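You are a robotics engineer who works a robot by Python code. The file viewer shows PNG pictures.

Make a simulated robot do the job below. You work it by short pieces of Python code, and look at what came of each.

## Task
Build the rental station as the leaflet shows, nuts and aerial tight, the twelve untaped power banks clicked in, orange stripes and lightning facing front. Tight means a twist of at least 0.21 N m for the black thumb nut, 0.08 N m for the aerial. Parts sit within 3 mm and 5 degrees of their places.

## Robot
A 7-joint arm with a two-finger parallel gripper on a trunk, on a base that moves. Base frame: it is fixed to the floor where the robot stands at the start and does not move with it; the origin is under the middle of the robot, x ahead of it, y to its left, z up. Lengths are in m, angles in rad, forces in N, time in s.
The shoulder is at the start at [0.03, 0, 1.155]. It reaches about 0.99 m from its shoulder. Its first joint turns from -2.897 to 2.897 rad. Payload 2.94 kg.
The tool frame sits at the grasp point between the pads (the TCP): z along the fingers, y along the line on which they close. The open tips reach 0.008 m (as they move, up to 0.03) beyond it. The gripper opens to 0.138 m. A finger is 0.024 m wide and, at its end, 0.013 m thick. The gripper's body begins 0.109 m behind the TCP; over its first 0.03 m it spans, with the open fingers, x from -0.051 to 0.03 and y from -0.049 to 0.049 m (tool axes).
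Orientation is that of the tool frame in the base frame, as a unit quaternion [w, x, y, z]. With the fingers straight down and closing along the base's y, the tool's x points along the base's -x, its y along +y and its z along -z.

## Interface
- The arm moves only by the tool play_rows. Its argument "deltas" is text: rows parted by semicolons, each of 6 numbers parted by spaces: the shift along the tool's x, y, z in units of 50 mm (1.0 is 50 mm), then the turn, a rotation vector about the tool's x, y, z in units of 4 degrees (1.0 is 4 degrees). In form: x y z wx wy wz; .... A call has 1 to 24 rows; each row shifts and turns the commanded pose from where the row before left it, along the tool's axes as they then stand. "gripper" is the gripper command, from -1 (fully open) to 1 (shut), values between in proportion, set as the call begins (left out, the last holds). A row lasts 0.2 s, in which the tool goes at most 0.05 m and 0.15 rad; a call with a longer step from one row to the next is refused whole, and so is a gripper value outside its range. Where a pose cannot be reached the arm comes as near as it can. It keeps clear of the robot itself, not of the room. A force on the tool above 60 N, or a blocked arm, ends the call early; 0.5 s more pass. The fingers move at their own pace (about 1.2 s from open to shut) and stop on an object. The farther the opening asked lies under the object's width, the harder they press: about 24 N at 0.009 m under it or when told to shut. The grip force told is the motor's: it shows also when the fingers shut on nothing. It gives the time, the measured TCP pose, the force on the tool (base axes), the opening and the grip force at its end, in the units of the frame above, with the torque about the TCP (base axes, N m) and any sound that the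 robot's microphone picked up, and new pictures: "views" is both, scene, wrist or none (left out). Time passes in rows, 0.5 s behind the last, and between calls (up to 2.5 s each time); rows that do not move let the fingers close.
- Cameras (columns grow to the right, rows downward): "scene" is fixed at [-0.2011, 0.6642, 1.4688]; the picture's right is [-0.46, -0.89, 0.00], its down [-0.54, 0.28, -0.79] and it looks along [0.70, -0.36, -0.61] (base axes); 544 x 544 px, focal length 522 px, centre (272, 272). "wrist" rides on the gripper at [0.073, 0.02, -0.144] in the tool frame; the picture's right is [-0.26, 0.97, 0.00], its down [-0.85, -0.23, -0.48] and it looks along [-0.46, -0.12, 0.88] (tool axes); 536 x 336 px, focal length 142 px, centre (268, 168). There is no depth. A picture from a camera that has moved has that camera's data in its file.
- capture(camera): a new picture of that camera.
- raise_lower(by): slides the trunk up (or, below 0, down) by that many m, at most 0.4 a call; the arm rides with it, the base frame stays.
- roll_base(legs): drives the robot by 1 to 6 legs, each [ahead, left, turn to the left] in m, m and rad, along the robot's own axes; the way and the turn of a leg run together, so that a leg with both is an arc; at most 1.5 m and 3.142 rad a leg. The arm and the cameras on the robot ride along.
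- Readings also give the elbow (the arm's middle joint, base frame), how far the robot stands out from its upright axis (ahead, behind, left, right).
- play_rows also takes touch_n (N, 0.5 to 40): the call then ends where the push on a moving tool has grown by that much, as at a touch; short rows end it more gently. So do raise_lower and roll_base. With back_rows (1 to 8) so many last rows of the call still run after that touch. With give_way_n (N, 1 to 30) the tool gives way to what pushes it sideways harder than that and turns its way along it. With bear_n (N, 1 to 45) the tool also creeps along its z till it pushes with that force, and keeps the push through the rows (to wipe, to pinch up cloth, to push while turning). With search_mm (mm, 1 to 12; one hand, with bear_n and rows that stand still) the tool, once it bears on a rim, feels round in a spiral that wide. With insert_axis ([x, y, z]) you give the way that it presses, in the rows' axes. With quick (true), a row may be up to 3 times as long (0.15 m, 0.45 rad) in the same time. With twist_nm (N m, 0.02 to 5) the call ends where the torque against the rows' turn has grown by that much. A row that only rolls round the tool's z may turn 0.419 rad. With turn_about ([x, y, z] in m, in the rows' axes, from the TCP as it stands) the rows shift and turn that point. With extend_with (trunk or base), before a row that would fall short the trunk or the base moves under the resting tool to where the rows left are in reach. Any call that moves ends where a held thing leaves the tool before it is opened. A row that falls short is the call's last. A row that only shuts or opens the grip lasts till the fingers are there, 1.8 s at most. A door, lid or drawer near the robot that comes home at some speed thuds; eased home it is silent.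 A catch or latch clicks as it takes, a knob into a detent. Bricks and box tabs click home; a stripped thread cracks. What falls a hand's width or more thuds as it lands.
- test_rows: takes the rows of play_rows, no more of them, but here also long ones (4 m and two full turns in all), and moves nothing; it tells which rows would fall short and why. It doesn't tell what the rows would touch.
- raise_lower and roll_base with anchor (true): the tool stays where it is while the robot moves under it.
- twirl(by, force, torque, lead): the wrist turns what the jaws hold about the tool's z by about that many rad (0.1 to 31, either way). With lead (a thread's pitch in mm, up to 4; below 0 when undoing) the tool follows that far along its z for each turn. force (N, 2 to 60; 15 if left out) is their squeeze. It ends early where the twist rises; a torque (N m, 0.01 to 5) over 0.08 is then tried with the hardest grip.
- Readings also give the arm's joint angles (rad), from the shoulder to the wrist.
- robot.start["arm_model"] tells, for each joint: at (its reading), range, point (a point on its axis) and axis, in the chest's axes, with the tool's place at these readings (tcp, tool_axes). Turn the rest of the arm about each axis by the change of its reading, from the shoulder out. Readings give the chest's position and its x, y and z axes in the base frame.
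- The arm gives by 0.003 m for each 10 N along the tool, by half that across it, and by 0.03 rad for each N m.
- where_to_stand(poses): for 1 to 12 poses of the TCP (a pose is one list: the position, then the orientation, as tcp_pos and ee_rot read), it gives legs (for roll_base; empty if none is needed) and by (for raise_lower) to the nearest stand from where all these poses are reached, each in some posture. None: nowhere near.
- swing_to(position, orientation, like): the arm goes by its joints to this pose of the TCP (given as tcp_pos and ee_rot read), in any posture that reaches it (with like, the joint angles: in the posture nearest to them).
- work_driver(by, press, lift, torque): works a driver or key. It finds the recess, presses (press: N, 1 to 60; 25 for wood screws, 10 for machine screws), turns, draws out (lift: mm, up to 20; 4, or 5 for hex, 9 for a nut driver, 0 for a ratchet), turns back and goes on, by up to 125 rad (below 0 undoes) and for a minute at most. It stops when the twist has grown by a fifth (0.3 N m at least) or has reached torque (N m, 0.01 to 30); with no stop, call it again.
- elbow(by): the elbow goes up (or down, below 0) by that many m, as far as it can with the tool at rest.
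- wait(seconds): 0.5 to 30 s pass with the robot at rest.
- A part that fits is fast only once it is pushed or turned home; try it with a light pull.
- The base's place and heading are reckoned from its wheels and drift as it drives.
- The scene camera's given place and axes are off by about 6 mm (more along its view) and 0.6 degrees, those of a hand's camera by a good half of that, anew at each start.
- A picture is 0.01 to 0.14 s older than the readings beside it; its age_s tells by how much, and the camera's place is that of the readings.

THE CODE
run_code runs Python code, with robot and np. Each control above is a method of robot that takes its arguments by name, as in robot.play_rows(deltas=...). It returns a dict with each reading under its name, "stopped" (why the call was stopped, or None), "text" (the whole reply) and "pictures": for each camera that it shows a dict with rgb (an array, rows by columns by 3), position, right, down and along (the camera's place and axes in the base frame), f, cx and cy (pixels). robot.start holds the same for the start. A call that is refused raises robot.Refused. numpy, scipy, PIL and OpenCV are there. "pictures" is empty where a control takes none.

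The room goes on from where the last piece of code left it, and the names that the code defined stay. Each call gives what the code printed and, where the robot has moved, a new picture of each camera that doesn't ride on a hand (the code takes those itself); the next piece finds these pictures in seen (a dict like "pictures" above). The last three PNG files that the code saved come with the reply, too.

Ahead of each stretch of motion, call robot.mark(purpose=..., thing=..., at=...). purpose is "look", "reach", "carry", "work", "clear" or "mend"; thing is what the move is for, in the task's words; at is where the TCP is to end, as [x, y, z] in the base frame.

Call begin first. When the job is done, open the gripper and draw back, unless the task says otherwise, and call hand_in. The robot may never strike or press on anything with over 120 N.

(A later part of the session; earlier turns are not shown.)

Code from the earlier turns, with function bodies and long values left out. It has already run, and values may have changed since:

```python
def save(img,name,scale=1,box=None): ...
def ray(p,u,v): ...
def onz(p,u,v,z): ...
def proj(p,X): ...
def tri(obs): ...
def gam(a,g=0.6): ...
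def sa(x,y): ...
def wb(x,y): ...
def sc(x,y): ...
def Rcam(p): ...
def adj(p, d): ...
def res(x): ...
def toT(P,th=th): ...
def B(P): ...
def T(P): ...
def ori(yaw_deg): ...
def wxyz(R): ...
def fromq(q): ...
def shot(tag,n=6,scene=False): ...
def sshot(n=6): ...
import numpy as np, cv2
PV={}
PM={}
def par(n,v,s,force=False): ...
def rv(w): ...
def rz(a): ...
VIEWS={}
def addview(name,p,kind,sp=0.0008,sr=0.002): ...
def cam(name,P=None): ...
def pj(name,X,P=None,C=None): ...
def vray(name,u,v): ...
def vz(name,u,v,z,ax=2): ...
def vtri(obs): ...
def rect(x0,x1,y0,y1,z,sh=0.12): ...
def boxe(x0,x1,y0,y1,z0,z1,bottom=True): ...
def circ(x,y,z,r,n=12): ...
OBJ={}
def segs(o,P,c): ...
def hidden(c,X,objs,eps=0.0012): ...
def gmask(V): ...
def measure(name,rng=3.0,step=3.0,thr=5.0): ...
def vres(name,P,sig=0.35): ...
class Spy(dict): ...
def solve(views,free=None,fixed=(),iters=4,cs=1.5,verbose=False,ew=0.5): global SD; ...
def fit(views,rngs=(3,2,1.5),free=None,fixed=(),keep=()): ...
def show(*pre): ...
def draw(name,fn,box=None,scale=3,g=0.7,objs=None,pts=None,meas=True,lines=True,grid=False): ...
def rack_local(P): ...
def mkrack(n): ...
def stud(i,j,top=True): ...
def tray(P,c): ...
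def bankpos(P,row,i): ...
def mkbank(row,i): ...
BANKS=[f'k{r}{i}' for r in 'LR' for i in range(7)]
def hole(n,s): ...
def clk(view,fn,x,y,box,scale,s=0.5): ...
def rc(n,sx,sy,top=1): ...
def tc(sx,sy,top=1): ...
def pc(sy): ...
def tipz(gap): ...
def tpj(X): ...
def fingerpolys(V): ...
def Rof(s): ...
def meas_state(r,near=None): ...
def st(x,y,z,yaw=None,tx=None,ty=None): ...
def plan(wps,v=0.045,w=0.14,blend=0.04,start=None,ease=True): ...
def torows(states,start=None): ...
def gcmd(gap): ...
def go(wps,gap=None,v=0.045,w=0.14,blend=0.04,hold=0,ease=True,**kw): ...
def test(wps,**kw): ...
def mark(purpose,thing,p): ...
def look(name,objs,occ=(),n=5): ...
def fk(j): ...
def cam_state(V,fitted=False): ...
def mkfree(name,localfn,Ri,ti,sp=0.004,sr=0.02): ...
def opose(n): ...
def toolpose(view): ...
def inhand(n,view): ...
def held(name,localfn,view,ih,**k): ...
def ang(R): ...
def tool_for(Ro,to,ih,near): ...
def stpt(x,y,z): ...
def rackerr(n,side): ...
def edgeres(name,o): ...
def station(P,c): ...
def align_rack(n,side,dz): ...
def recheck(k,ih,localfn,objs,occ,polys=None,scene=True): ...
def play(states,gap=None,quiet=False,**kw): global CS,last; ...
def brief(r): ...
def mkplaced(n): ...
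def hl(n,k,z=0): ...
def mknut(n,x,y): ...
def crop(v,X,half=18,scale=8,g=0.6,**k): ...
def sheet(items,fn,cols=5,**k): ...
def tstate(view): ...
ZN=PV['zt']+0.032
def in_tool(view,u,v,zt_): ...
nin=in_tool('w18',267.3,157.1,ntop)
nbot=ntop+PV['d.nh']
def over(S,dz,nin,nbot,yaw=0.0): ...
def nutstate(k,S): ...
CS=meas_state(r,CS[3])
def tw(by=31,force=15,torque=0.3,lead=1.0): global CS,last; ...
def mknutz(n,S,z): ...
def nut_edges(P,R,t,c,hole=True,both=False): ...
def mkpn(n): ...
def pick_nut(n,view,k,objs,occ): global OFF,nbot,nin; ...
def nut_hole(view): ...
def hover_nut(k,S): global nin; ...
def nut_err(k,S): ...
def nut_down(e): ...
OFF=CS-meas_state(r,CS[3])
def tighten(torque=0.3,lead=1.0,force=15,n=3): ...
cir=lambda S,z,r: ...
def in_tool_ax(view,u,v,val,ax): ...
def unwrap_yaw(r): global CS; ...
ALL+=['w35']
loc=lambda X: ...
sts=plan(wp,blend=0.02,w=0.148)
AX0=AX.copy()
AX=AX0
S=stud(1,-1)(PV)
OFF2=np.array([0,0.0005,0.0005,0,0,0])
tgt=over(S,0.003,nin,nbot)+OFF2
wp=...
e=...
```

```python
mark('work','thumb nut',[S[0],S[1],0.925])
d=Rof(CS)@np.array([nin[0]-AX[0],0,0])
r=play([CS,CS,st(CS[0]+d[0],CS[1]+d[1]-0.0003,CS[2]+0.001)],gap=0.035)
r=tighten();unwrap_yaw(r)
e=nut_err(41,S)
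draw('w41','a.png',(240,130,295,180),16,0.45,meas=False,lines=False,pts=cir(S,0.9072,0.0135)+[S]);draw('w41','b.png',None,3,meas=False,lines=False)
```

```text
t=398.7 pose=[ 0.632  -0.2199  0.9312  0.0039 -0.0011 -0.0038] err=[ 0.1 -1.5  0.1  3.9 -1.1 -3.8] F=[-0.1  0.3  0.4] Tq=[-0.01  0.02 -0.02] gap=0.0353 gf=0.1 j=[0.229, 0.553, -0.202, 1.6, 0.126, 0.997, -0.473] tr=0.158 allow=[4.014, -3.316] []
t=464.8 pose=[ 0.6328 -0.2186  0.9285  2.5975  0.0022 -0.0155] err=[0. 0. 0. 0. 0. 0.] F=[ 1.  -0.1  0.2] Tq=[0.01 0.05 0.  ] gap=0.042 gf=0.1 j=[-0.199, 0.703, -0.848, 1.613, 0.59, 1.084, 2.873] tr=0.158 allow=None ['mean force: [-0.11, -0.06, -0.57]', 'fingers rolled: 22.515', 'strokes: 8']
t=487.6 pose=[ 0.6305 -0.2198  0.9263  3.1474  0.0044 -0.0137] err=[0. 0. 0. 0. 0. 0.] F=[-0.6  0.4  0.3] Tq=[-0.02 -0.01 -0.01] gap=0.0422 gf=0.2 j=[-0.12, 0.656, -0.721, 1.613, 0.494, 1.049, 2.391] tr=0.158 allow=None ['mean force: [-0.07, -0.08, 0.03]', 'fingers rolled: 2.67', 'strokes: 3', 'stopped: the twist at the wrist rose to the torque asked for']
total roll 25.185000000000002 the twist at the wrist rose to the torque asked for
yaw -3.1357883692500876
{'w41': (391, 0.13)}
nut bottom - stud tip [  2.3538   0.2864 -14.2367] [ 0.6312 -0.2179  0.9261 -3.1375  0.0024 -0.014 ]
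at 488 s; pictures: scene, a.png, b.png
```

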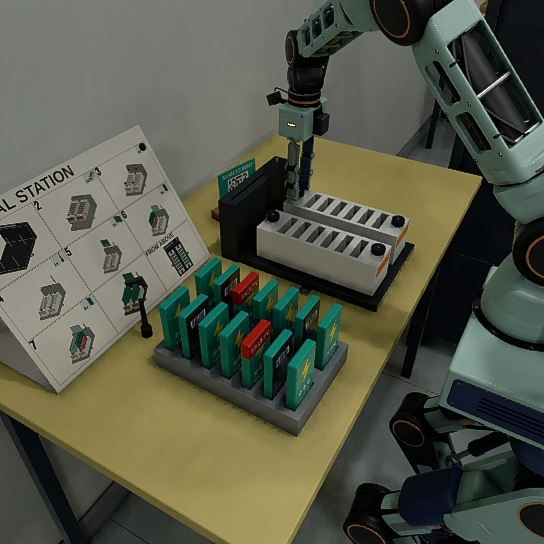

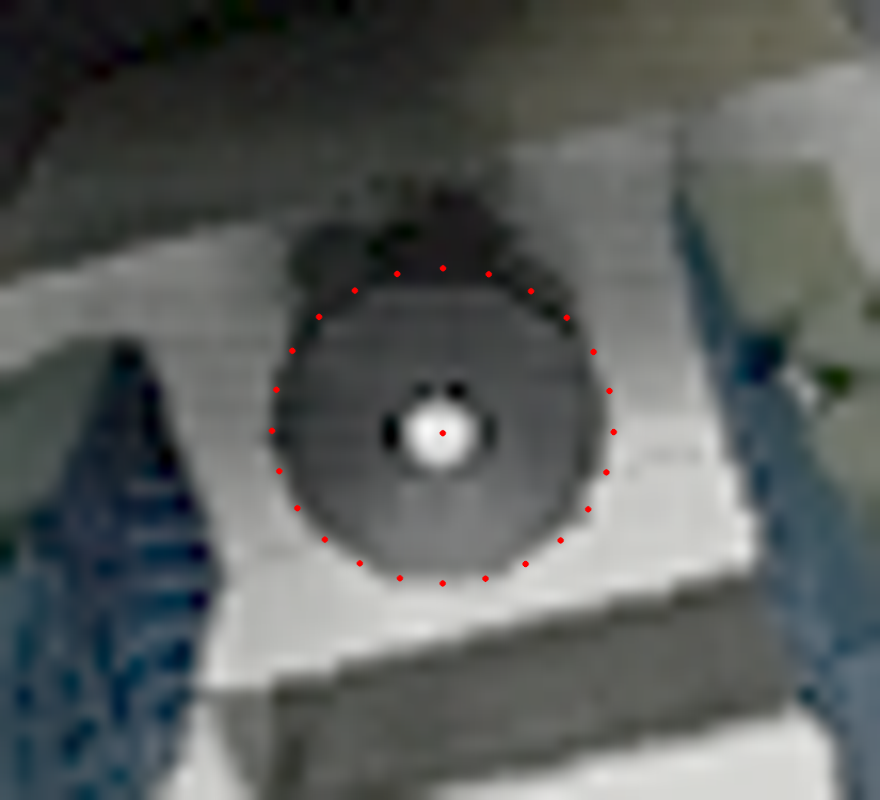

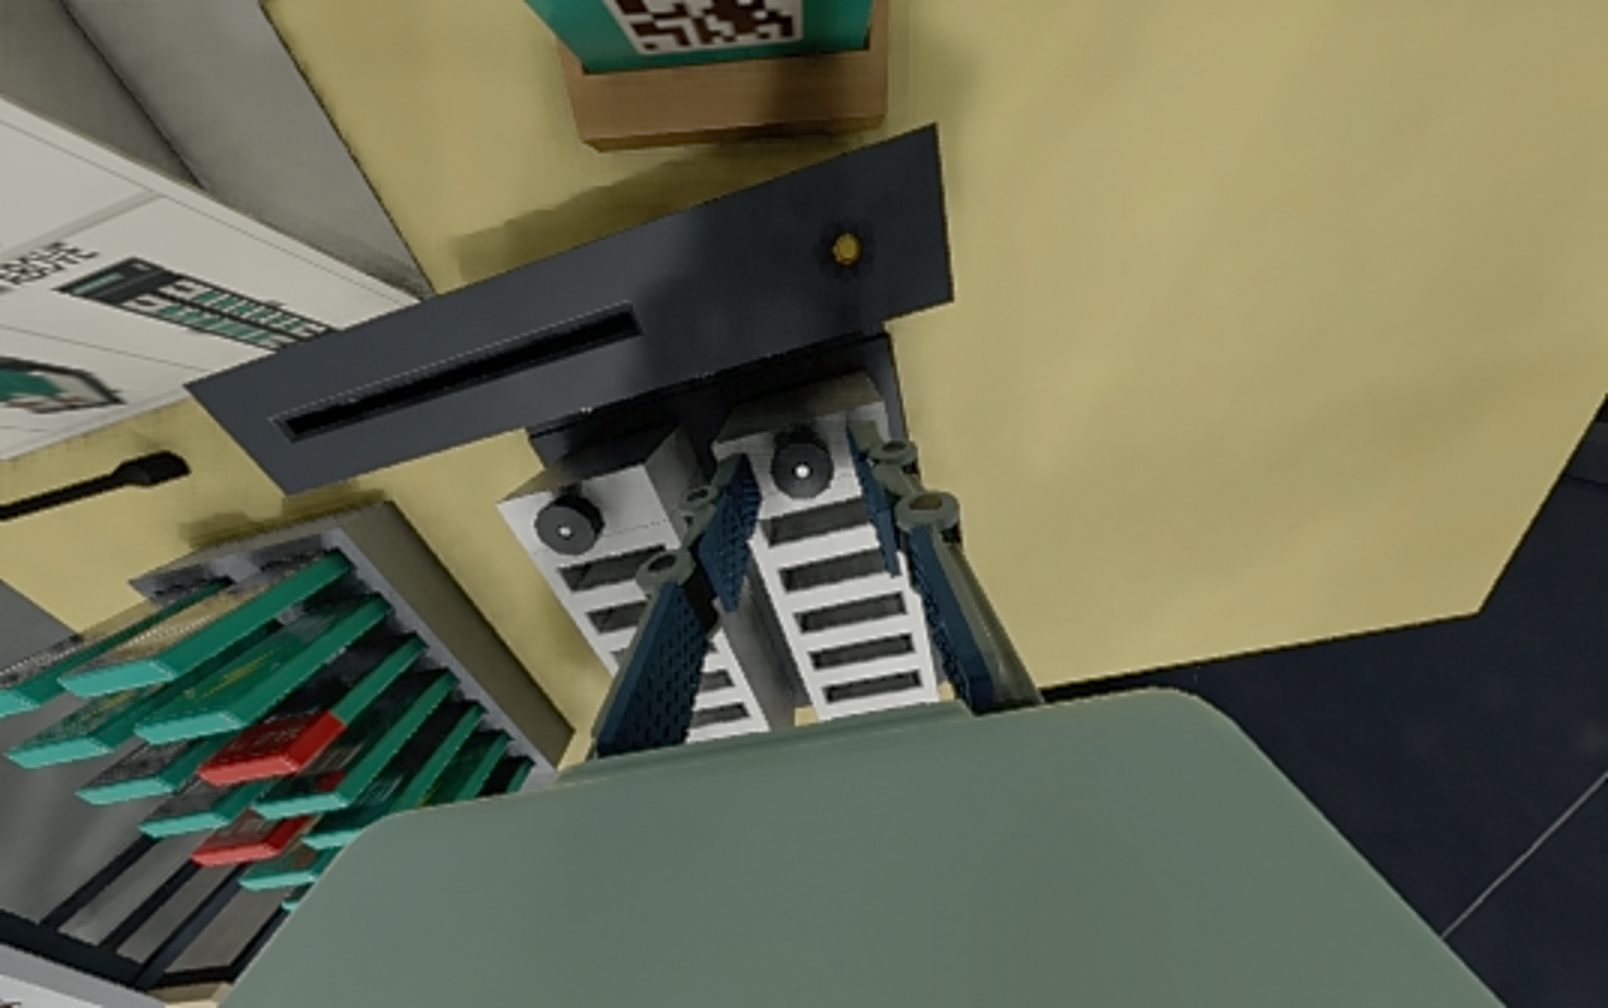

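```python
def cyl_sil(cl,r0,z0,r1,z1):
    a0=np.arctan2(cl[1],cl[0]);D=np.hypot(cl[0],cl[1]);e=[]
    for s_ in (-1,1):
        pa=[]
        for r_,z_ in ((r0,z0),(r1,z1)):
            a=a0+s_*np.arccos(min(0.99,r_/D));pa.append(np.array([r_*np.cos(a),r_*np.sin(a),z_]))
        e.append(tuple(pa))
    return e
def arc(cl,r,z,angs):
    a0=np.arctan2(cl[1],cl[0]);e=[]
    for a in a0+np.radians(angs):
        m=np.array([r*np.cos(a),r*np.sin(a),z]);tt=np.array([-np.sin(a),np.cos(a),0])*1e-4;e.append((m-tt,m+tt))
    return e
for n,v,s_ in [('ae.x',0.70,.01),('ae.y',0.207,.01),('d.ar',0.009,.002),('d.ah',0.016,.001),('d.ar1',0.005,.001),('d.ar2',0.0045,.001),('d.at',0.095,.02)]: par(n,v,s_)
def aer_edges(P,cl): return cyl_sil(cl,P['d.ar'],0,P['d.ar'],P['d.ah'])+arc(cl,P['d.ar'],0,[-60,-30,0,30,60])+cyl_sil(cl,P['d.ar1'],0.028,P['d.ar2'],0.085)
def aer(P,c):
    t=np.array([P['ae.x'],P['ae.y'],P['zt']]);return np.eye(3),t,aer_edges(P,c-t),[]
OBJ['ae']=aer
tip=lambda P:np.array([P['ae.x'],P['ae.y'],P['zt']+P['d.at']])
bot=lambda P:np.array([P['ae.x'],P['ae.y'],P['zt']])
clk('s0',tip,250,415,(120,265),12,0.7);clk('w30',tip,1362,609,(0,0),3,0.7);clk('s0',bot,327,828,(120,265),12,1.0);clk('w34',bot,200,244,(0,0),3,1.5);clk('w41',bot,174,465,(0,0),3,1.5)
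solve(['s0','w30','w34','w41'],free=['ae.','d.at']);show('ae.','d.at')
for v in ['s0','w2','w5','w34','w35','w41','w30']: VIEWS[v]['objs']=VIEWS[v]['objs']+['ae']
# slot, aerial stud
for k,v in [('d.slx',0.1847),('d.sly',0.0345),('d.sll',0.0612),('d.slw',0.003),('d.ax',0.1848),('d.ay',-0.088)]: PV[k]=PM[k]=v
par('d.az',0.148,0.005)
ast=lambda P:rz(P['st.a'])@np.array([P['d.ax'],P['d.ay'],P['d.az']])+[P['st.x'],P['st.y'],P['zt']]
for v,u_,v_ in [('w34',1401/3,299/3),('w4',1298/3,468/3),('w30',207/3,960/3),('w41',847/3,248.5/3),('s0',190+436/5,130+143/5)]: VIEWS[v]['clicks'].append((ast,u_,v_,0.5))
# sign
for n,v,s_ in [('sg.x',0.796,.01),('sg.y',-0.226,.01),('sg.a',-0.2,.05),('sg.tx',0,.02),('sg.ty',0,.03),('sg.z',0.919,.005),('d.gl',0.059,.003),('d.gt',0.002,.001)]: par(n,v,s_)
def sign_local(P,h=0.09):
    l,t_=P['d.gl'],P['d.gt'];return boxe(-t_,t_,-l,l,-h,0,bottom=False),[(-t_,t_,-l,l,-h,0)]
def sign_sil(P,cl,h=0.09):
    l,t_=P['d.gl'],P['d.gt'];A=lambda *a:np.array(a);sx=np.sign(cl[0]);e=[(A(-sx*t_,-l,0),A(-sx*t_,l,0))]
    for s_ in (-1,1):
        x=-sx*t_ if cl[1]*s_>l else sx*t_;e.append((A(x,s_*l,-h),A(x,s_*l,0)))
    return e,[(-t_,t_,-l,l,-h,0)]
def sign(P,c):
    R=rv([P['sg.tx'],P['sg.ty'],0])@rz(P['sg.a']);t=np.array([P['sg.x'],P['sg.y'],P['sg.z']]);return (R,t,*sign_sil(P,R.T@(c-t)))
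OBJ['sg']=sign
for v in ['s0','w1','w4','w9','w34','w35','w36','w37','w41']: VIEWS[v]['objs']=VIEWS[v]['objs']+['sg']
ALL+=['w36','w37','w41','w38']
fit(['s0','w2','w5','w34','w35','w41','w30','w1','w4','w9','w36','w37'],rngs=(3,2),free=['ae.','d.a','sg.','d.g'])
fit(ALL,rngs=(1.5,));show('he','zt','st.','ae.','d.a','sg.','d.g','d.hw','d.w','rL','rR')
sheet([(v,opose('ae')[1]+[0,0,0.04]) for v in ['s0','w2','w5','w34','w41','w30']],'a.png',cols=3,half=42,scale=5)
sheet([(v,opose('sg')[1]-[0,0,0.04]) for v in ['s0','w4','w9','w36','w37','w41']],'b.png',cols=3,half=90,scale=3)
sl=[stpt(PV['d.slx']+a*PV['d.slw'],PV['d.sly']+b*PV['d.sll'],PV['d.hw']) for a in (-1,1) for b in (-1,1)]
draw('w34','c.png',(200,60,490,130),5.5,0.45,lines=False,meas=False,pts=sl+[ast(PV),ast(PV)-[0,0,PV['d.az']-PV['d.hw']]])
```

```text
ae.x=703.0(0.7) ae.y=211.5(0.7) d.at=83.1(0.7)
{'s0': (1634, 0.13), 'w2': (1302, 0.16), 'w5': (836, 0.13), 'w34': (505, 0.13), 'w35': (491, 0.31), 'w41': (449, 0.13), 'w30': (511, 0.18), 'w1': (1046, 0.14), 'w4': (631, 0.11), 'w9': (479, 0.11), 'w36': (181, 0.07), 'w37': (117, 0.12)}
{'s0': (1630, 0.13), 'w0': (770, 0.13), 'w1': (1044, 0.14), 'w2': (1291, 0.16), 'w3': (368, 0.13), 'w4': (631, 0.1), 's4': (229, 0.1), 'w5': (834, 0.13), 's5': (201, 0.1), 'w6': (776, 0.13), 's6': (196, 0.1), 'w7': (817, 0.14), 's7': (201, 0.1), 'w8': (639, 0.19), 'w9': (477, 0.11), 'w10': (572, 0.12), 's10': (205, 0.15), 'w11': (562, 0.11), 's11': (201, 0.12), 'w12': (611, 0.1), 's12': (207, 0.12), 'w15': (630, 0.12), 's15': (205, 0.12), 'w16': (728, 0.15), 's16': (197, 0.1), 'w17': (375, 0.09), 'w23': (367, 0.23), 's23': (20, 0.07), 'w22': (444, 0.15), 'w21': (567, 0.15), 'w34': (500, 0.11), 'w30': (511, 0.17), 'w29': (633, 0.13), 'w35': (477, 0.11), 'w36': (180, 0.07), 'w37': (118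, 0.07), 'w41': (444, 0.1), 'w38': (557, 0.1)}
he0=0.6(0.2) he1=2.0(0.5) he2=0.5(0.9) he3=-1.2(0.5) he4=0.8(0.6) he5=-0.8(0.9) zt=802.5(1.0) st.x=517.8(0.2) st.y=-164.0(0.2) st.a=10.3(1.0) d.w1=165.0(0.2) d.w2=204.8(0.2) d.hw=139.2(0.2) d.ax=185.2(0.3) d.ay=-88.0(0.4) d.ww=114.6(0.1) d.wy=0.1(0.1) rR.x=519.4(0.2) rR.y=-220.5(0.2) rR.a=7.6(1.1) rR.z=1.2(0.1) rL.x=518.1(0.2) rL.y=-108.3(0.2) rL.a=4.3(1.2) rL.z=1.1(0.2) ae.x=703.3(0.4) ae.y=211.5(0.4) d.ar=9.5(0.2) d.ah=16.0(1.0) d.ar1=5.0(0.2) d.ar2=3.7(0.2) d.at=83.0(0.6) d.az=148.2(0.3) sg.x=796.3(0.4) sg.y=-226.8(0.5) sg.a=-196.8(3.4) sg.tx=6.5(3.4) sg.ty=42.8(3.0) sg.z=917.5(1.2) d.gl=59.4(0.3) d.gt=1.7(0.3)
at 488 s; pictures: a.png, b.png, c.png
```

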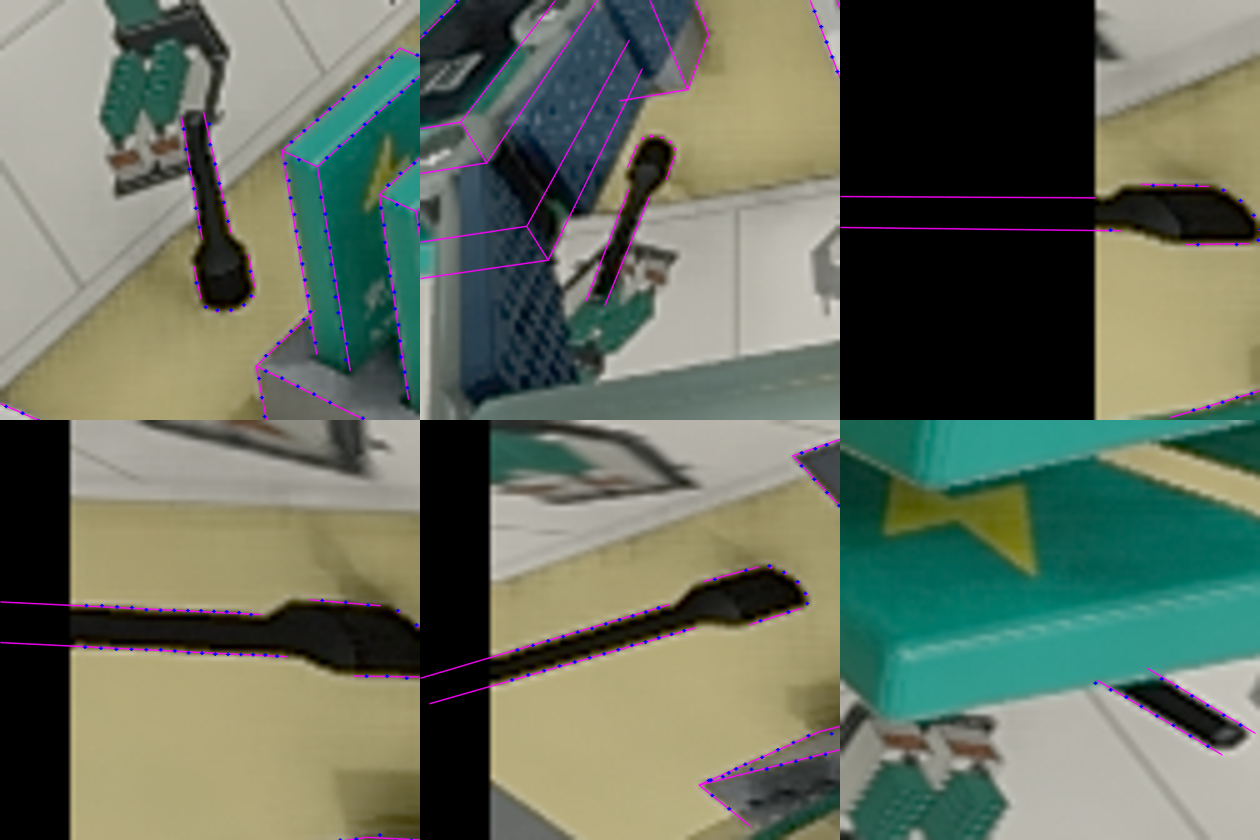

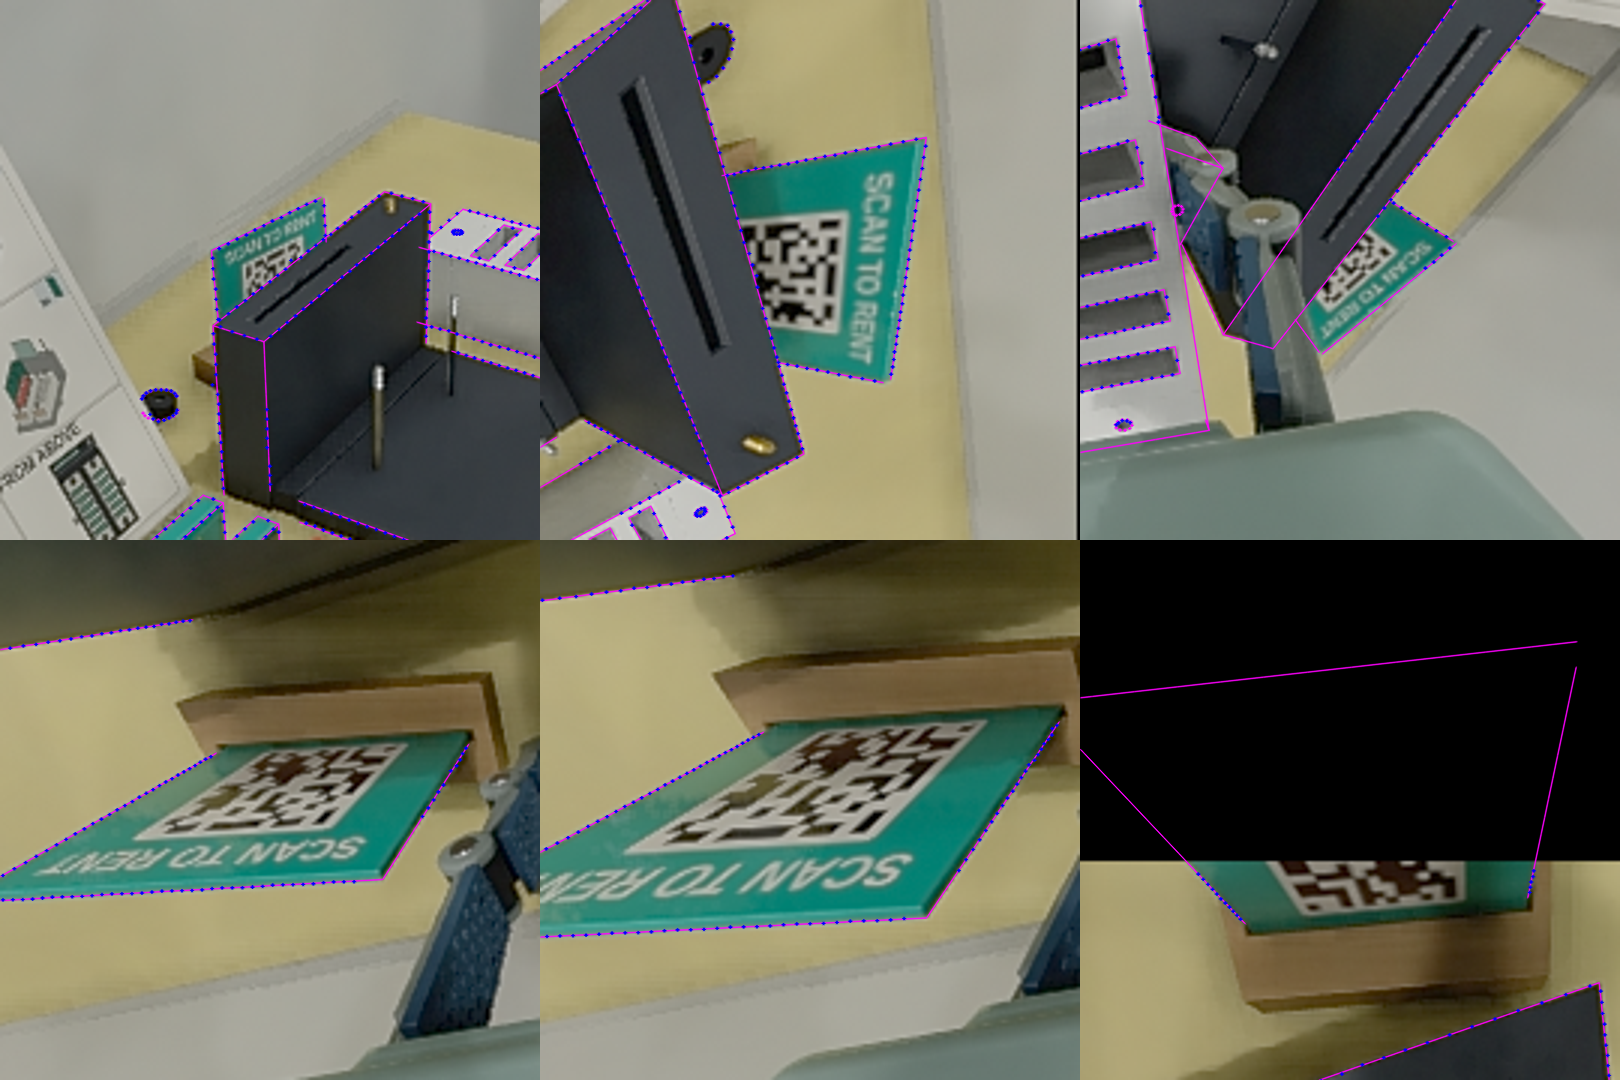

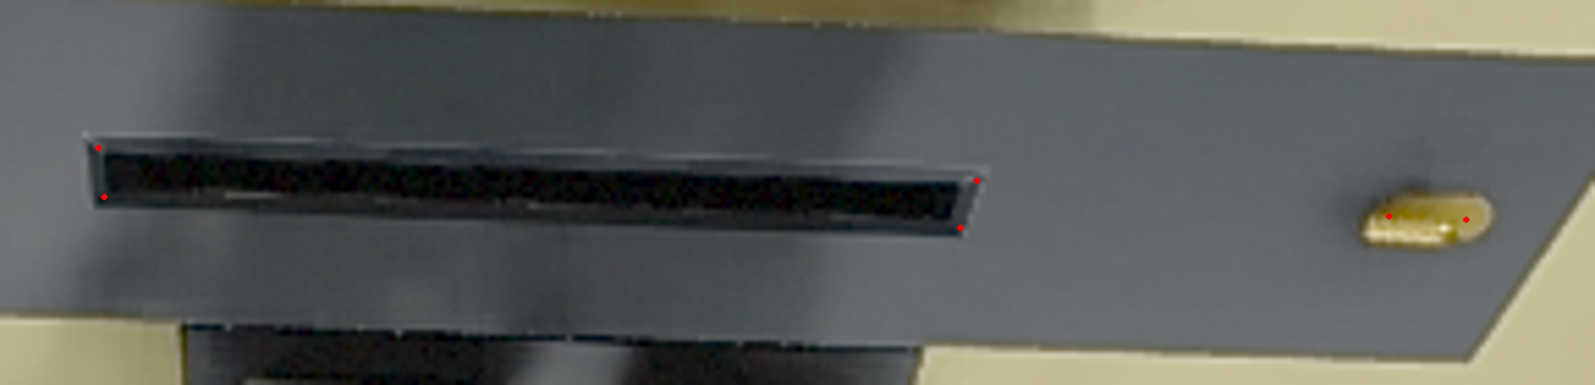

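```python
CS[4:]=tstate('w41')[4:]*0.5+CS[4:]*0.5
mark('reach','aerial',[PV['ae.x'],PV['ae.y'],ZN])
wp=[st(CS[0],CS[1],1.0,CS[3]+0.3,0,0),st(0.66,-0.02,1.0,-1.6,0,0),st(PV['ae.x'],PV['ae.y'],0.985,-0.3,0,0),st(PV['ae.x'],PV['ae.y'],0.915,0,0,0),st(PV['ae.x'],PV['ae.y'],0.865,0,0,0)]
sts=plan(wp,blend=0.025,w=0.148);print(len(sts));test(wp,blend=0.025,w=0.148)
r=play(sts,gap=0.036)
look('w42',['station','tray','ae']+BANKS,occ=['rL','rR']);fit(['w42'],rngs=(2.5,1.5),free=['w42.']);show('w42');print(tstate('w42'))
draw('w42','a.png',None,3,meas=False,objs=['ae','tray'])
```

```text
24
24 every row is in reach
t=492.9 pose=[0.7046 0.2132 0.8681 0.0014 0.0025 0.0014] err=[1.3 1.7 3.1 1.4 2.5 1.4] F=[0.2 0.6 0. ] Tq=[-0.03 -0.01  0.03] gap=0.0365 gf=0.0 j=[-0.394, 0.848, 0.005, 1.257, -0.003, 1.037, 0.4] tr=0.158 allow=[2.967, -3.84] []
{'w42': (538, 0.27)}
w42.0=-0.4(0.1) w42.1=-1.2(0.1) w42.2=-1.1(0.1) w42.3=-3.3(0.7) w42.4=-2.2(0.9) w42.5=0.1(0.4)
[ 0.7036  0.2132  0.8656 -0.0013 -0.0015 -0.0012]
at 493 s; pictures: scene, a.png
```

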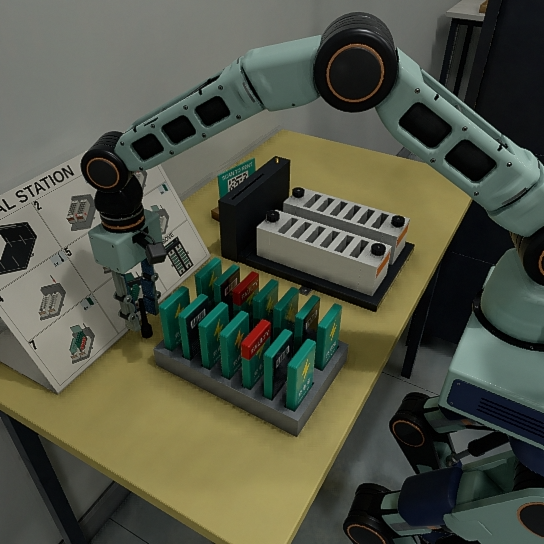

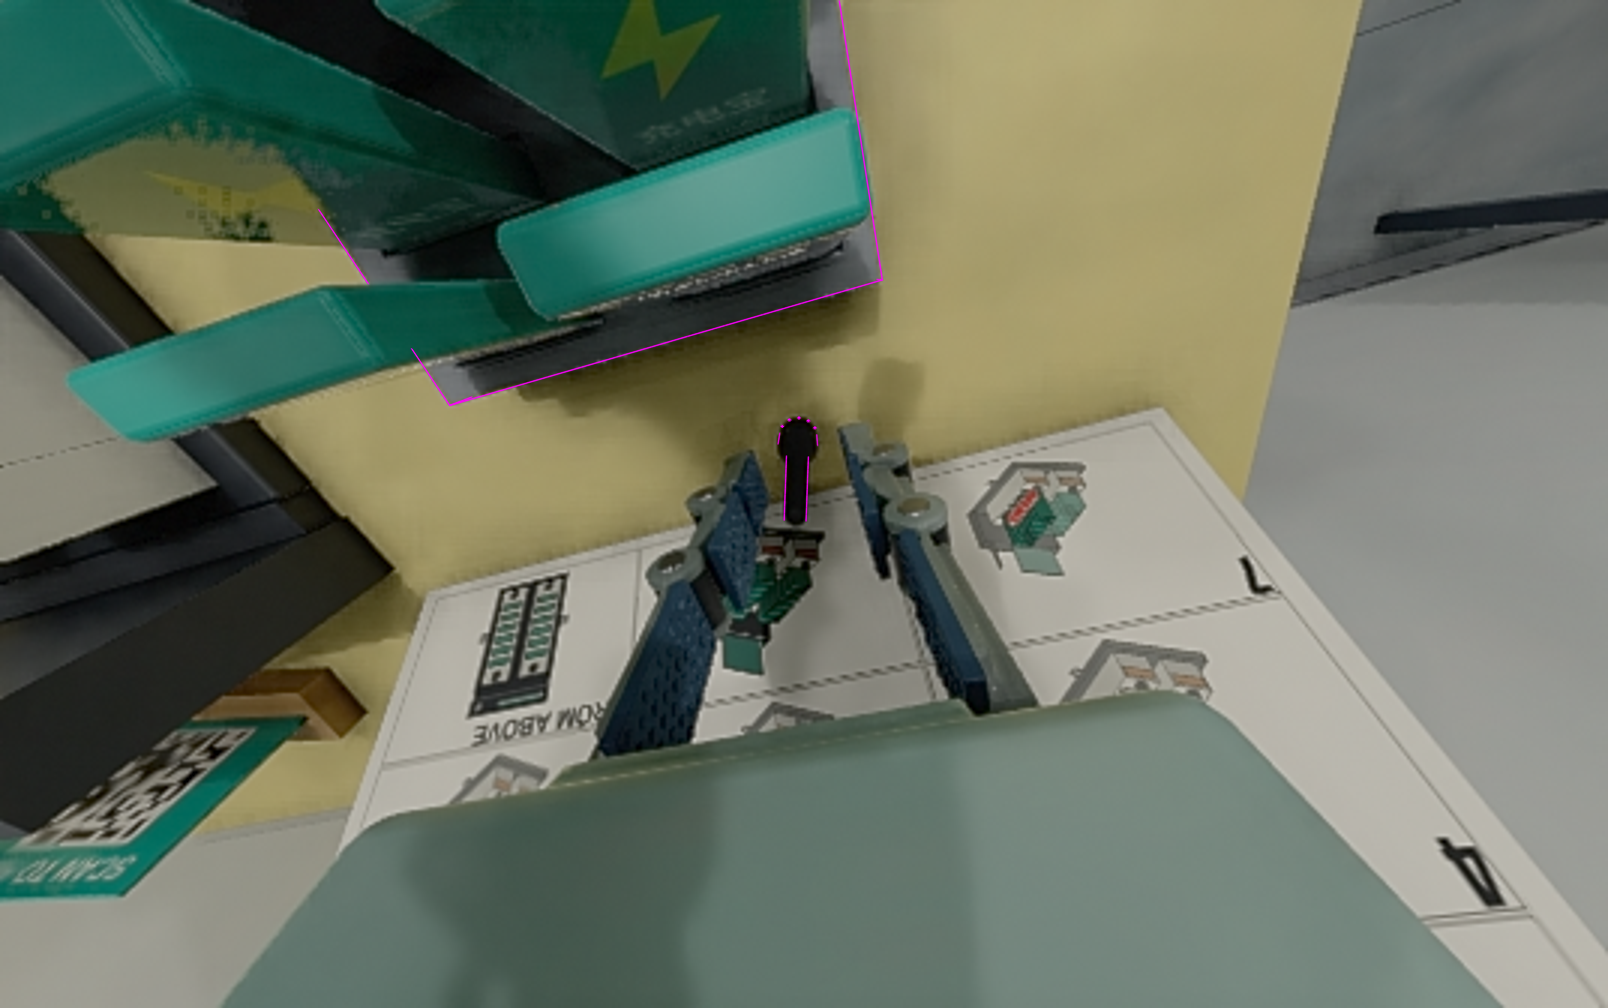

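```python
OFF=CS-tstate('w42');OFF[3:]=0
t=st(PV['ae.x']-0.0012,PV['ae.y'],PV['zt']+0.0345,0,0,0);t[:2]-=(Rof(t)@AX)[:2];t+=OFF
go([t],v=0.03);play([CS],gap=0.0)
look('w43',['station','tray'],occ=['rL','rR']+BANKS);fit(['w43'],rngs=(2.5,1.5),free=['w43.']);show('w43');print(tstate('w43'))
iha=inhand('ae','w43');print(iha[1])
draw('w43','a.png',(230,125,305,200),12,0.5,meas=False,objs=['ae'])
```

```text
t=493.6 pose=[ 0.7038  0.2117  0.8383 -0.0024  0.0006  0.0019] err=[ 1.5  2.6  1.9 -2.4  0.6  1.9] F=[ 0.  -0.5  0.1] Tq=[-0.01 -0.01 -0.01] gap=0.0365 gf=0.0 j=[-0.391, 0.888, 0.005, 1.271, -0.003, 0.983, 0.396] tr=0.158 allow=[3.142, -3.84] []
t=494.3 pose=[ 0.7038  0.2116  0.8381 -0.0024  0.0006  0.0019] err=[ 1.5  2.5  1.7 -2.4  0.6  1.9] F=[-0.1  0.1  0.1] Tq=[0.01 0.03 0.02] gap=0.02 gf=24.3 j=[-0.391, 0.887, 0.005, 1.272, -0.003, 0.981, 0.396] tr=0.158 allow=[3.142, -3.84] ['mean force: [-0.43, 0.29, 0.19]']
{'w43': (95, 0.09)}
w43.0=-0.4(0.3) w43.1=-0.1(0.5) w43.2=0.3(0.6) w43.3=-0.2(1.4) w43.4=0.4(1.7) w43.5=0.5(0.9)
[ 0.7038  0.2106  0.8371 -0.0016  0.0024  0.0013]
[0.0005 0.0008 0.0346]
at 494 s; pictures: scene, a.png
```

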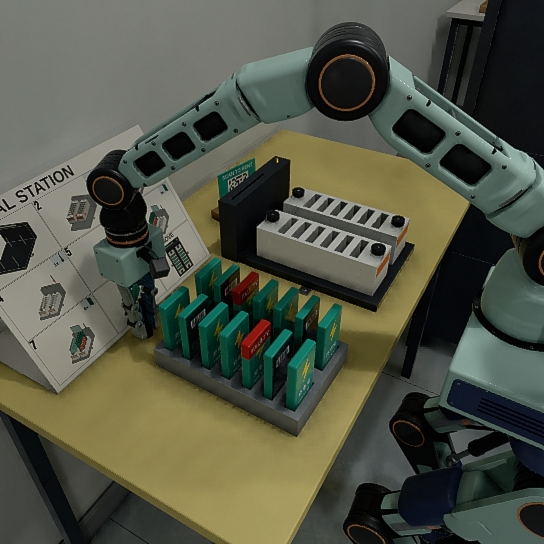

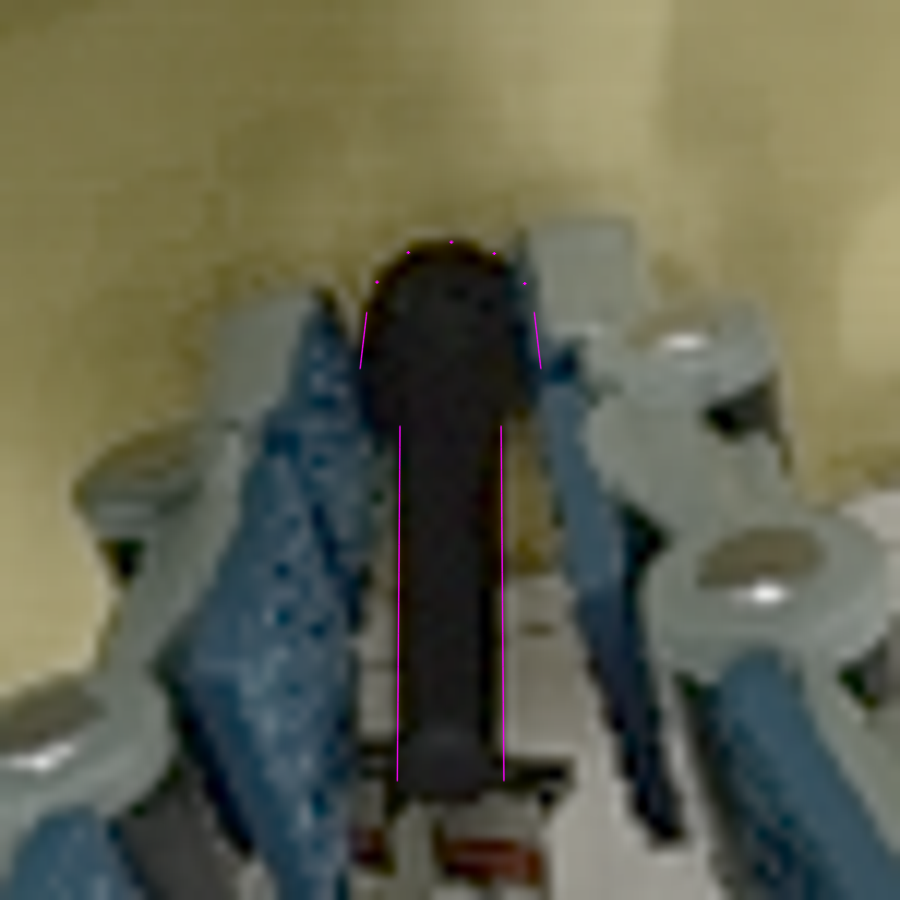

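```python
nin=np.array([0.0005,0.0007,0.0346]);nbot=0.0346
S=ast(PV);tgt=over(S,0.0035,nin,nbot);print(S,tgt)
mark('carry','aerial',tgt)
r=go([st(CS[0],CS[1],1.012,0,0,0),st(tgt[0],tgt[1],1.012,0,0,0),tgt],blend=0.05,hold=1)
e=nut_err(44,S);show('w44')
Rt,p=toolpose('w44');mkfree('hae',lambda P:([],[]),np.eye(3),p+Rt@nin)
OBJ['hae']=(lambda t:(lambda P,c:(np.eye(3),t,aer_edges(P,c-t),[])))(p+Rt@nin)
draw('w44','a.png',(220,110,320,200),11,0.4,meas=False,objs=['hae','station'],pts=[S])
addview('s44',sshot(),'s');u=pj('s44',S);draw('s44','b.png',(int(u[0])-30,int(u[1])-50,int(u[0])+30,int(u[1])+15),14,0.5,objs=['hae'],pts=[S])
```

```text
[ 0.7038 -0.2501  0.9507] [ 0.7043 -0.2508  0.9888  0.      0.      0.    ]
t=498.0 pose=[ 0.7065 -0.2518  0.9899 -0.0024 -0.003  -0.0033] err=[ 2.2 -1.   1.1 -2.4 -3.  -3.3] F=[0.4 0.1 0. ] Tq=[-0.02  0.    0.01] gap=0.02 gf=23.1 j=[0.335, 0.723, -0.084, 1.121, 0.056, 1.295, -0.414] tr=0.158 allow=[3.84, -2.793] []
{'w44': (442, 0.14)}
nut bottom - stud tip [ 1.9185 -0.2793  3.2154] [ 0.7062 -0.251   0.9885 -0.0002 -0.0022 -0.0009]
w44.0=0.2(0.3) w44.1=0.2(0.3) w44.2=-0.5(0.2) w44.3=2.0(0.9) w44.4=-0.1(1.3) w44.5=0.7(0.5)
at 498 s; pictures: scene, a.png, b.png
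```

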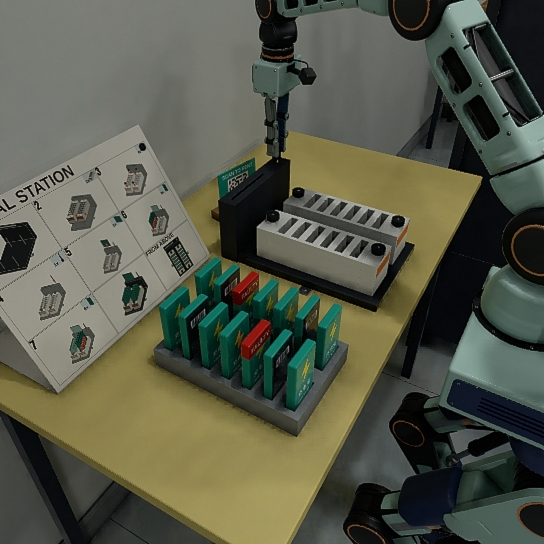

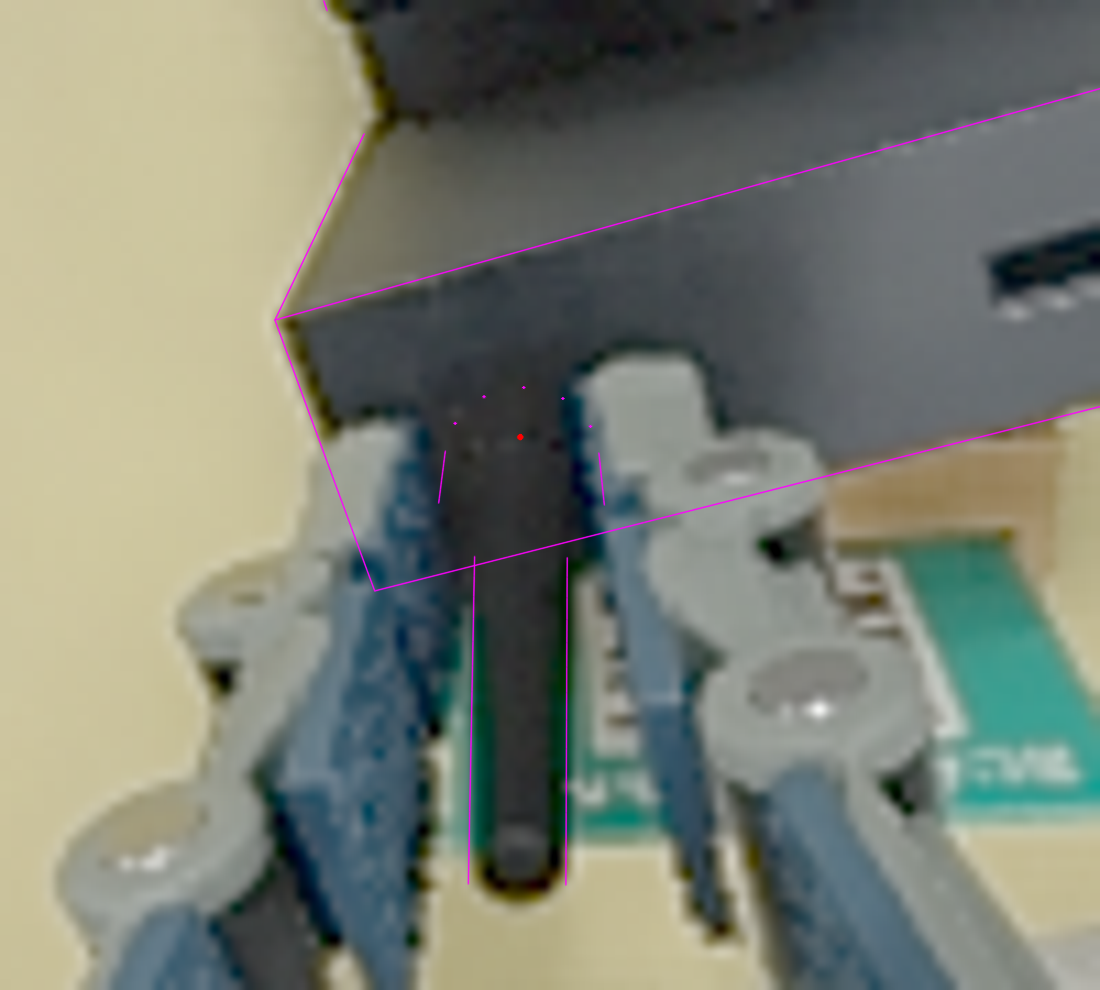

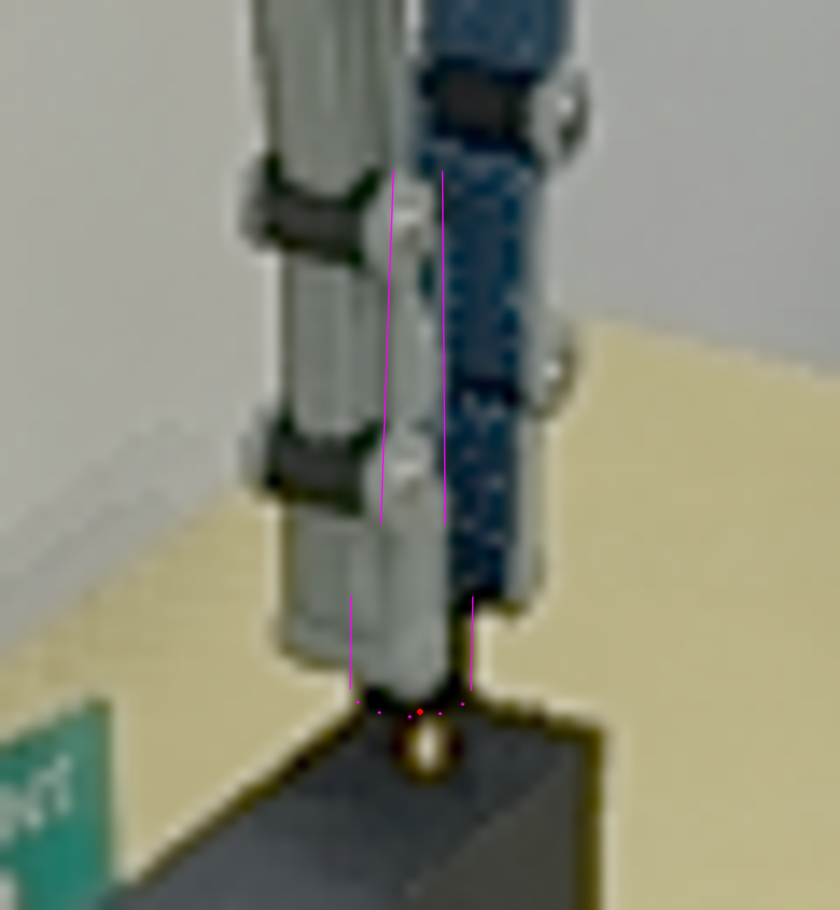

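```python
z0=CS[2]-e[2];x0=CS[0]-e[0]*0.9;y0=CS[1]-e[1]
s=[st(x0,y0,z0-d,0,0.001,0.001) for d in (-0.002,-0.001,0.001,0.003,0.005,0.006,0.007,0.008,0.009)]
r=play(s,touch_n=3.5);e=nut_err(45,S)
```

```text
t=499.9 pose=[ 0.7045 -0.251   0.9817 -0.0044 -0.005  -0.0027] err=[ 1.9 -0.5  0.  -4.4 -6.  -3.7] F=[ 2.1 -3.1 -0.6] Tq=[-0.01  0.01  0.  ] gap=0.02 gf=23.7 j=[0.333, 0.721, -0.084, 1.15, 0.054, 1.269, -0.412] tr=0.158 allow=[3.84, -2.967] ["stopped in row 7: the force on the tool changed by as much as was asked; the commanded pose now lies on the row's line, as far along as the tool got"]
{'w45': (429, 0.12)}
nut bottom - stud tip [ 0.2167  0.2309 -5.2421] [ 0.7045 -0.2504  0.9801 -0.0022 -0.0037 -0.0005]
at 500 s; pictures: scene
```

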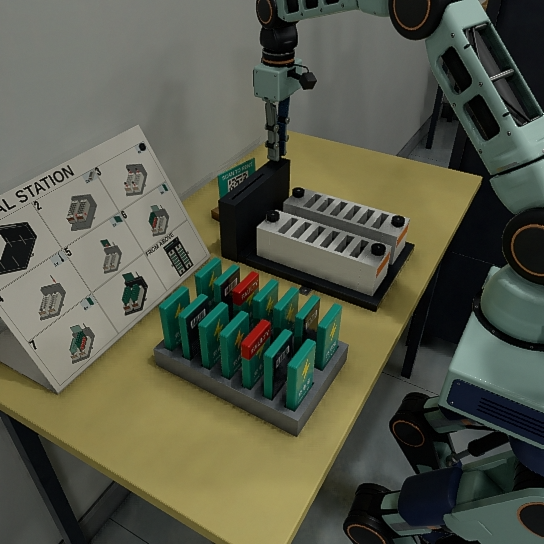

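```python
mark('work','aerial',[S[0],S[1],0.977])
r=play([st(CS[0]+0.0003,CS[1]-0.0005,CS[2]-0.0006,0,0.003,0.002)]*2)
r=tw(31,15,0.125,0.75);unwrap_yaw(r)
e=nut_err(46,S)
addview('s46',sshot(),'s');u=pj('s46',S);draw('s46','b.png',(int(u[0])-30,int(u[1])-50,int(u[0])+30,int(u[1])+15),14,0.5,lines=False,pts=[S])
```

```text
t=500.4 pose=[ 0.7046 -0.251   0.9817 -0.0024 -0.0019  0.0006] err=[ 1.7 -0.   0.6 -2.4 -4.9 -1.4] F=[-0.2 -0.8 -0.4] Tq=[-0.14 -0.04  0.01] gap=0.02 gf=23.7 j=[0.335, 0.726, -0.084, 1.141, 0.056, 1.276, -0.412] tr=0.158 allow=[3.84, -2.967] []
t=561.2 pose=[ 0.7035 -0.252   0.9773 -2.2393 -0.0033  0.0076] err=[0. 0. 0. 0. 0. 0.] F=[ 0.2  0.3 -0.4] Tq=[ 0.03 -0.02  0.03] gap=0.0308 gf=0.0 j=[0.14, 0.768, -0.445, 1.143, 0.309, 1.3, 1.679] tr=0.158 allow=None ['mean force: [0.01, -0.14, -0.1]', 'fingers rolled: 18.343', 'strokes: 8', 'stopped: the twist at the wrist rose to the torque asked for']
yaw -2.2393119480953305
{'w46': (566, 0.1)}
nut bottom - stud tip [-0.4736 -0.5561 -9.0395] [ 0.7027 -0.2505  0.9763 -2.2381 -0.0018  0.0067]
at 561 s; pictures: scene, b.png
```

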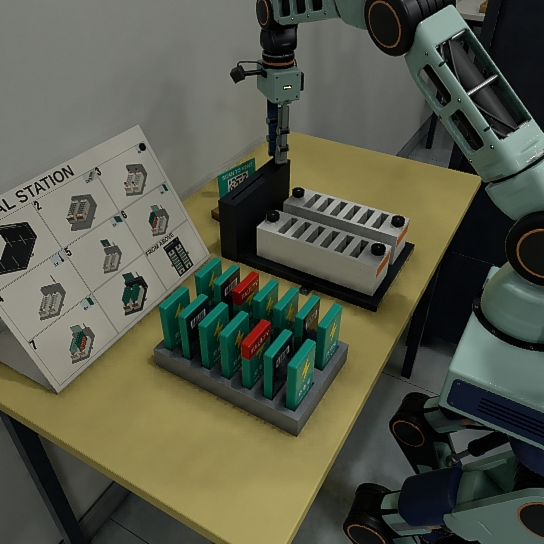

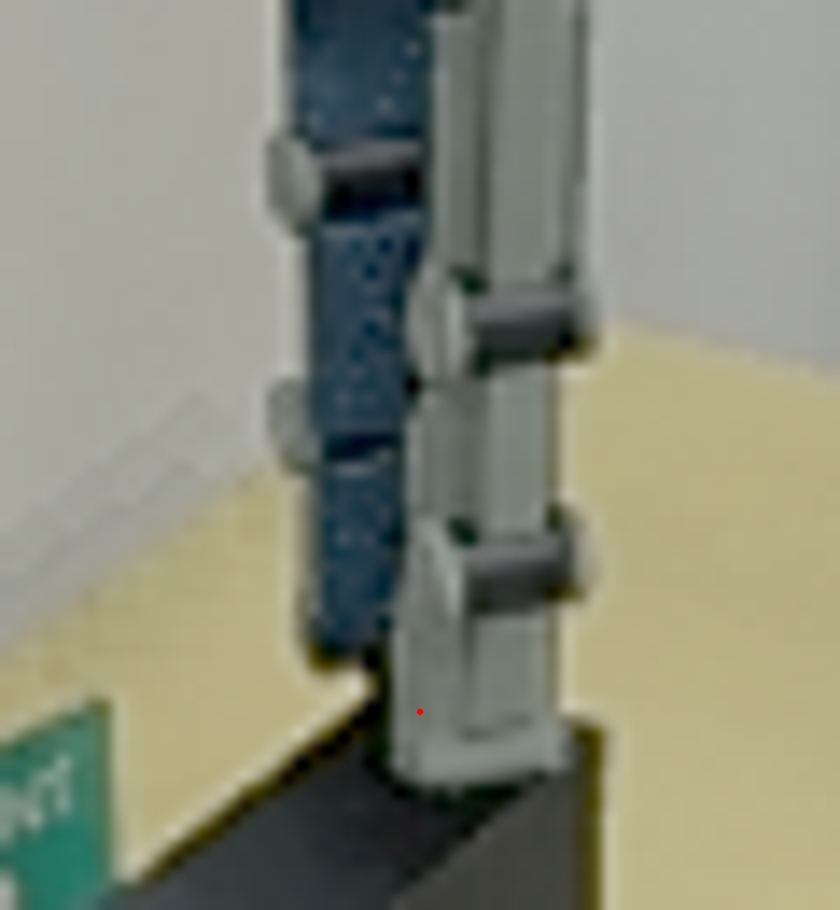

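```python
CS[4:]=tstate('w46')[4:]*0.5+CS[4:]*0.5
Rs,ts_=opose('sg');G=ts_+Rs@np.array([0,0,-0.104]);print(G,Rs[:,2])
ys=PV['sg.a']-np.pi/2
xt=Rof(CS)[:,0]
mark('clear','aerial',CS[:3]+xt*0.04+[0,0,0.015])
p1=st(CS[0]+xt[0]*0.042,CS[1]+xt[1]*0.042,CS[2]+0.018,CS[3],0,0)
t=st(G[0],G[1],0.957,ys,0,0);t[:2]-=(Rof(t)@AX)[:2]
wp=[p1,st(t[0],t[1],0.99,ys,0,0),t];test(wp,v=0.025,blend=0.01)
mark('reach','sign',[G[0],G[1],0.9175])
r=go(wp,v=0.025,blend=0.01,hold=1)
look('w47',['station','sg'],occ=['rL','rR']);fit(['w47'],rngs=(2.5,1.5),free=['w47.']);show('w47');print(tstate('w47'))
OBJ['pae']=(lambda t:(lambda P,c:(np.eye(3),t,aer_edges(P,c-t),[])))(np.r_[S[:2],PV['zt']+PV['d.hw']])
draw('w47','a.png',None,3,0.55,meas=False,objs=['station','sg','pae'],pts=[np.r_[S[:2],PV['zt']+PV['d.hw']+0.083]])
addview('s47',sshot(),'s');u=pj('s47',S);draw('s47','b.png',(int(u[0])-30,int(u[1])-50,int(u[0])+30,int(u[1])+15),14,0.5,objs=['pae'],pts=[np.r_[S[:2],PV['zt']+PV['d.hw']+0.083]])
```

```text
[ 0.7918 -0.2261  0.8136] [ 0.0428 -0.0065  0.9991]
8 every row is in reach
t=563.3 pose=[ 0.791  -0.2255  0.957  -1.7635  0.0053 -0.0021] err=[ 0.   1.   0.   4.1  5.3 -2.1] F=[-0.3  0.2  0.3] Tq=[-0.01 -0.03 -0.05] gap=0.0308 gf=0.1 j=[0.206, 1.07, -0.325, 0.595, 0.288, 1.503, 1.375] tr=0.158 allow=[1.745, -4.538] []
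{'w47': (135, 0.09)}
w47.0=-0.0(0.2) w47.1=0.1(0.4) w47.2=-0.5(0.3) w47.3=0.7(1.5) w47.4=-1.4(1.1) w47.5=-1.3(1.3)
[ 0.7901 -0.2251  0.9561 -1.7659  0.0032 -0.0012]
at 563 s; pictures: scene, a.png, b.png
```

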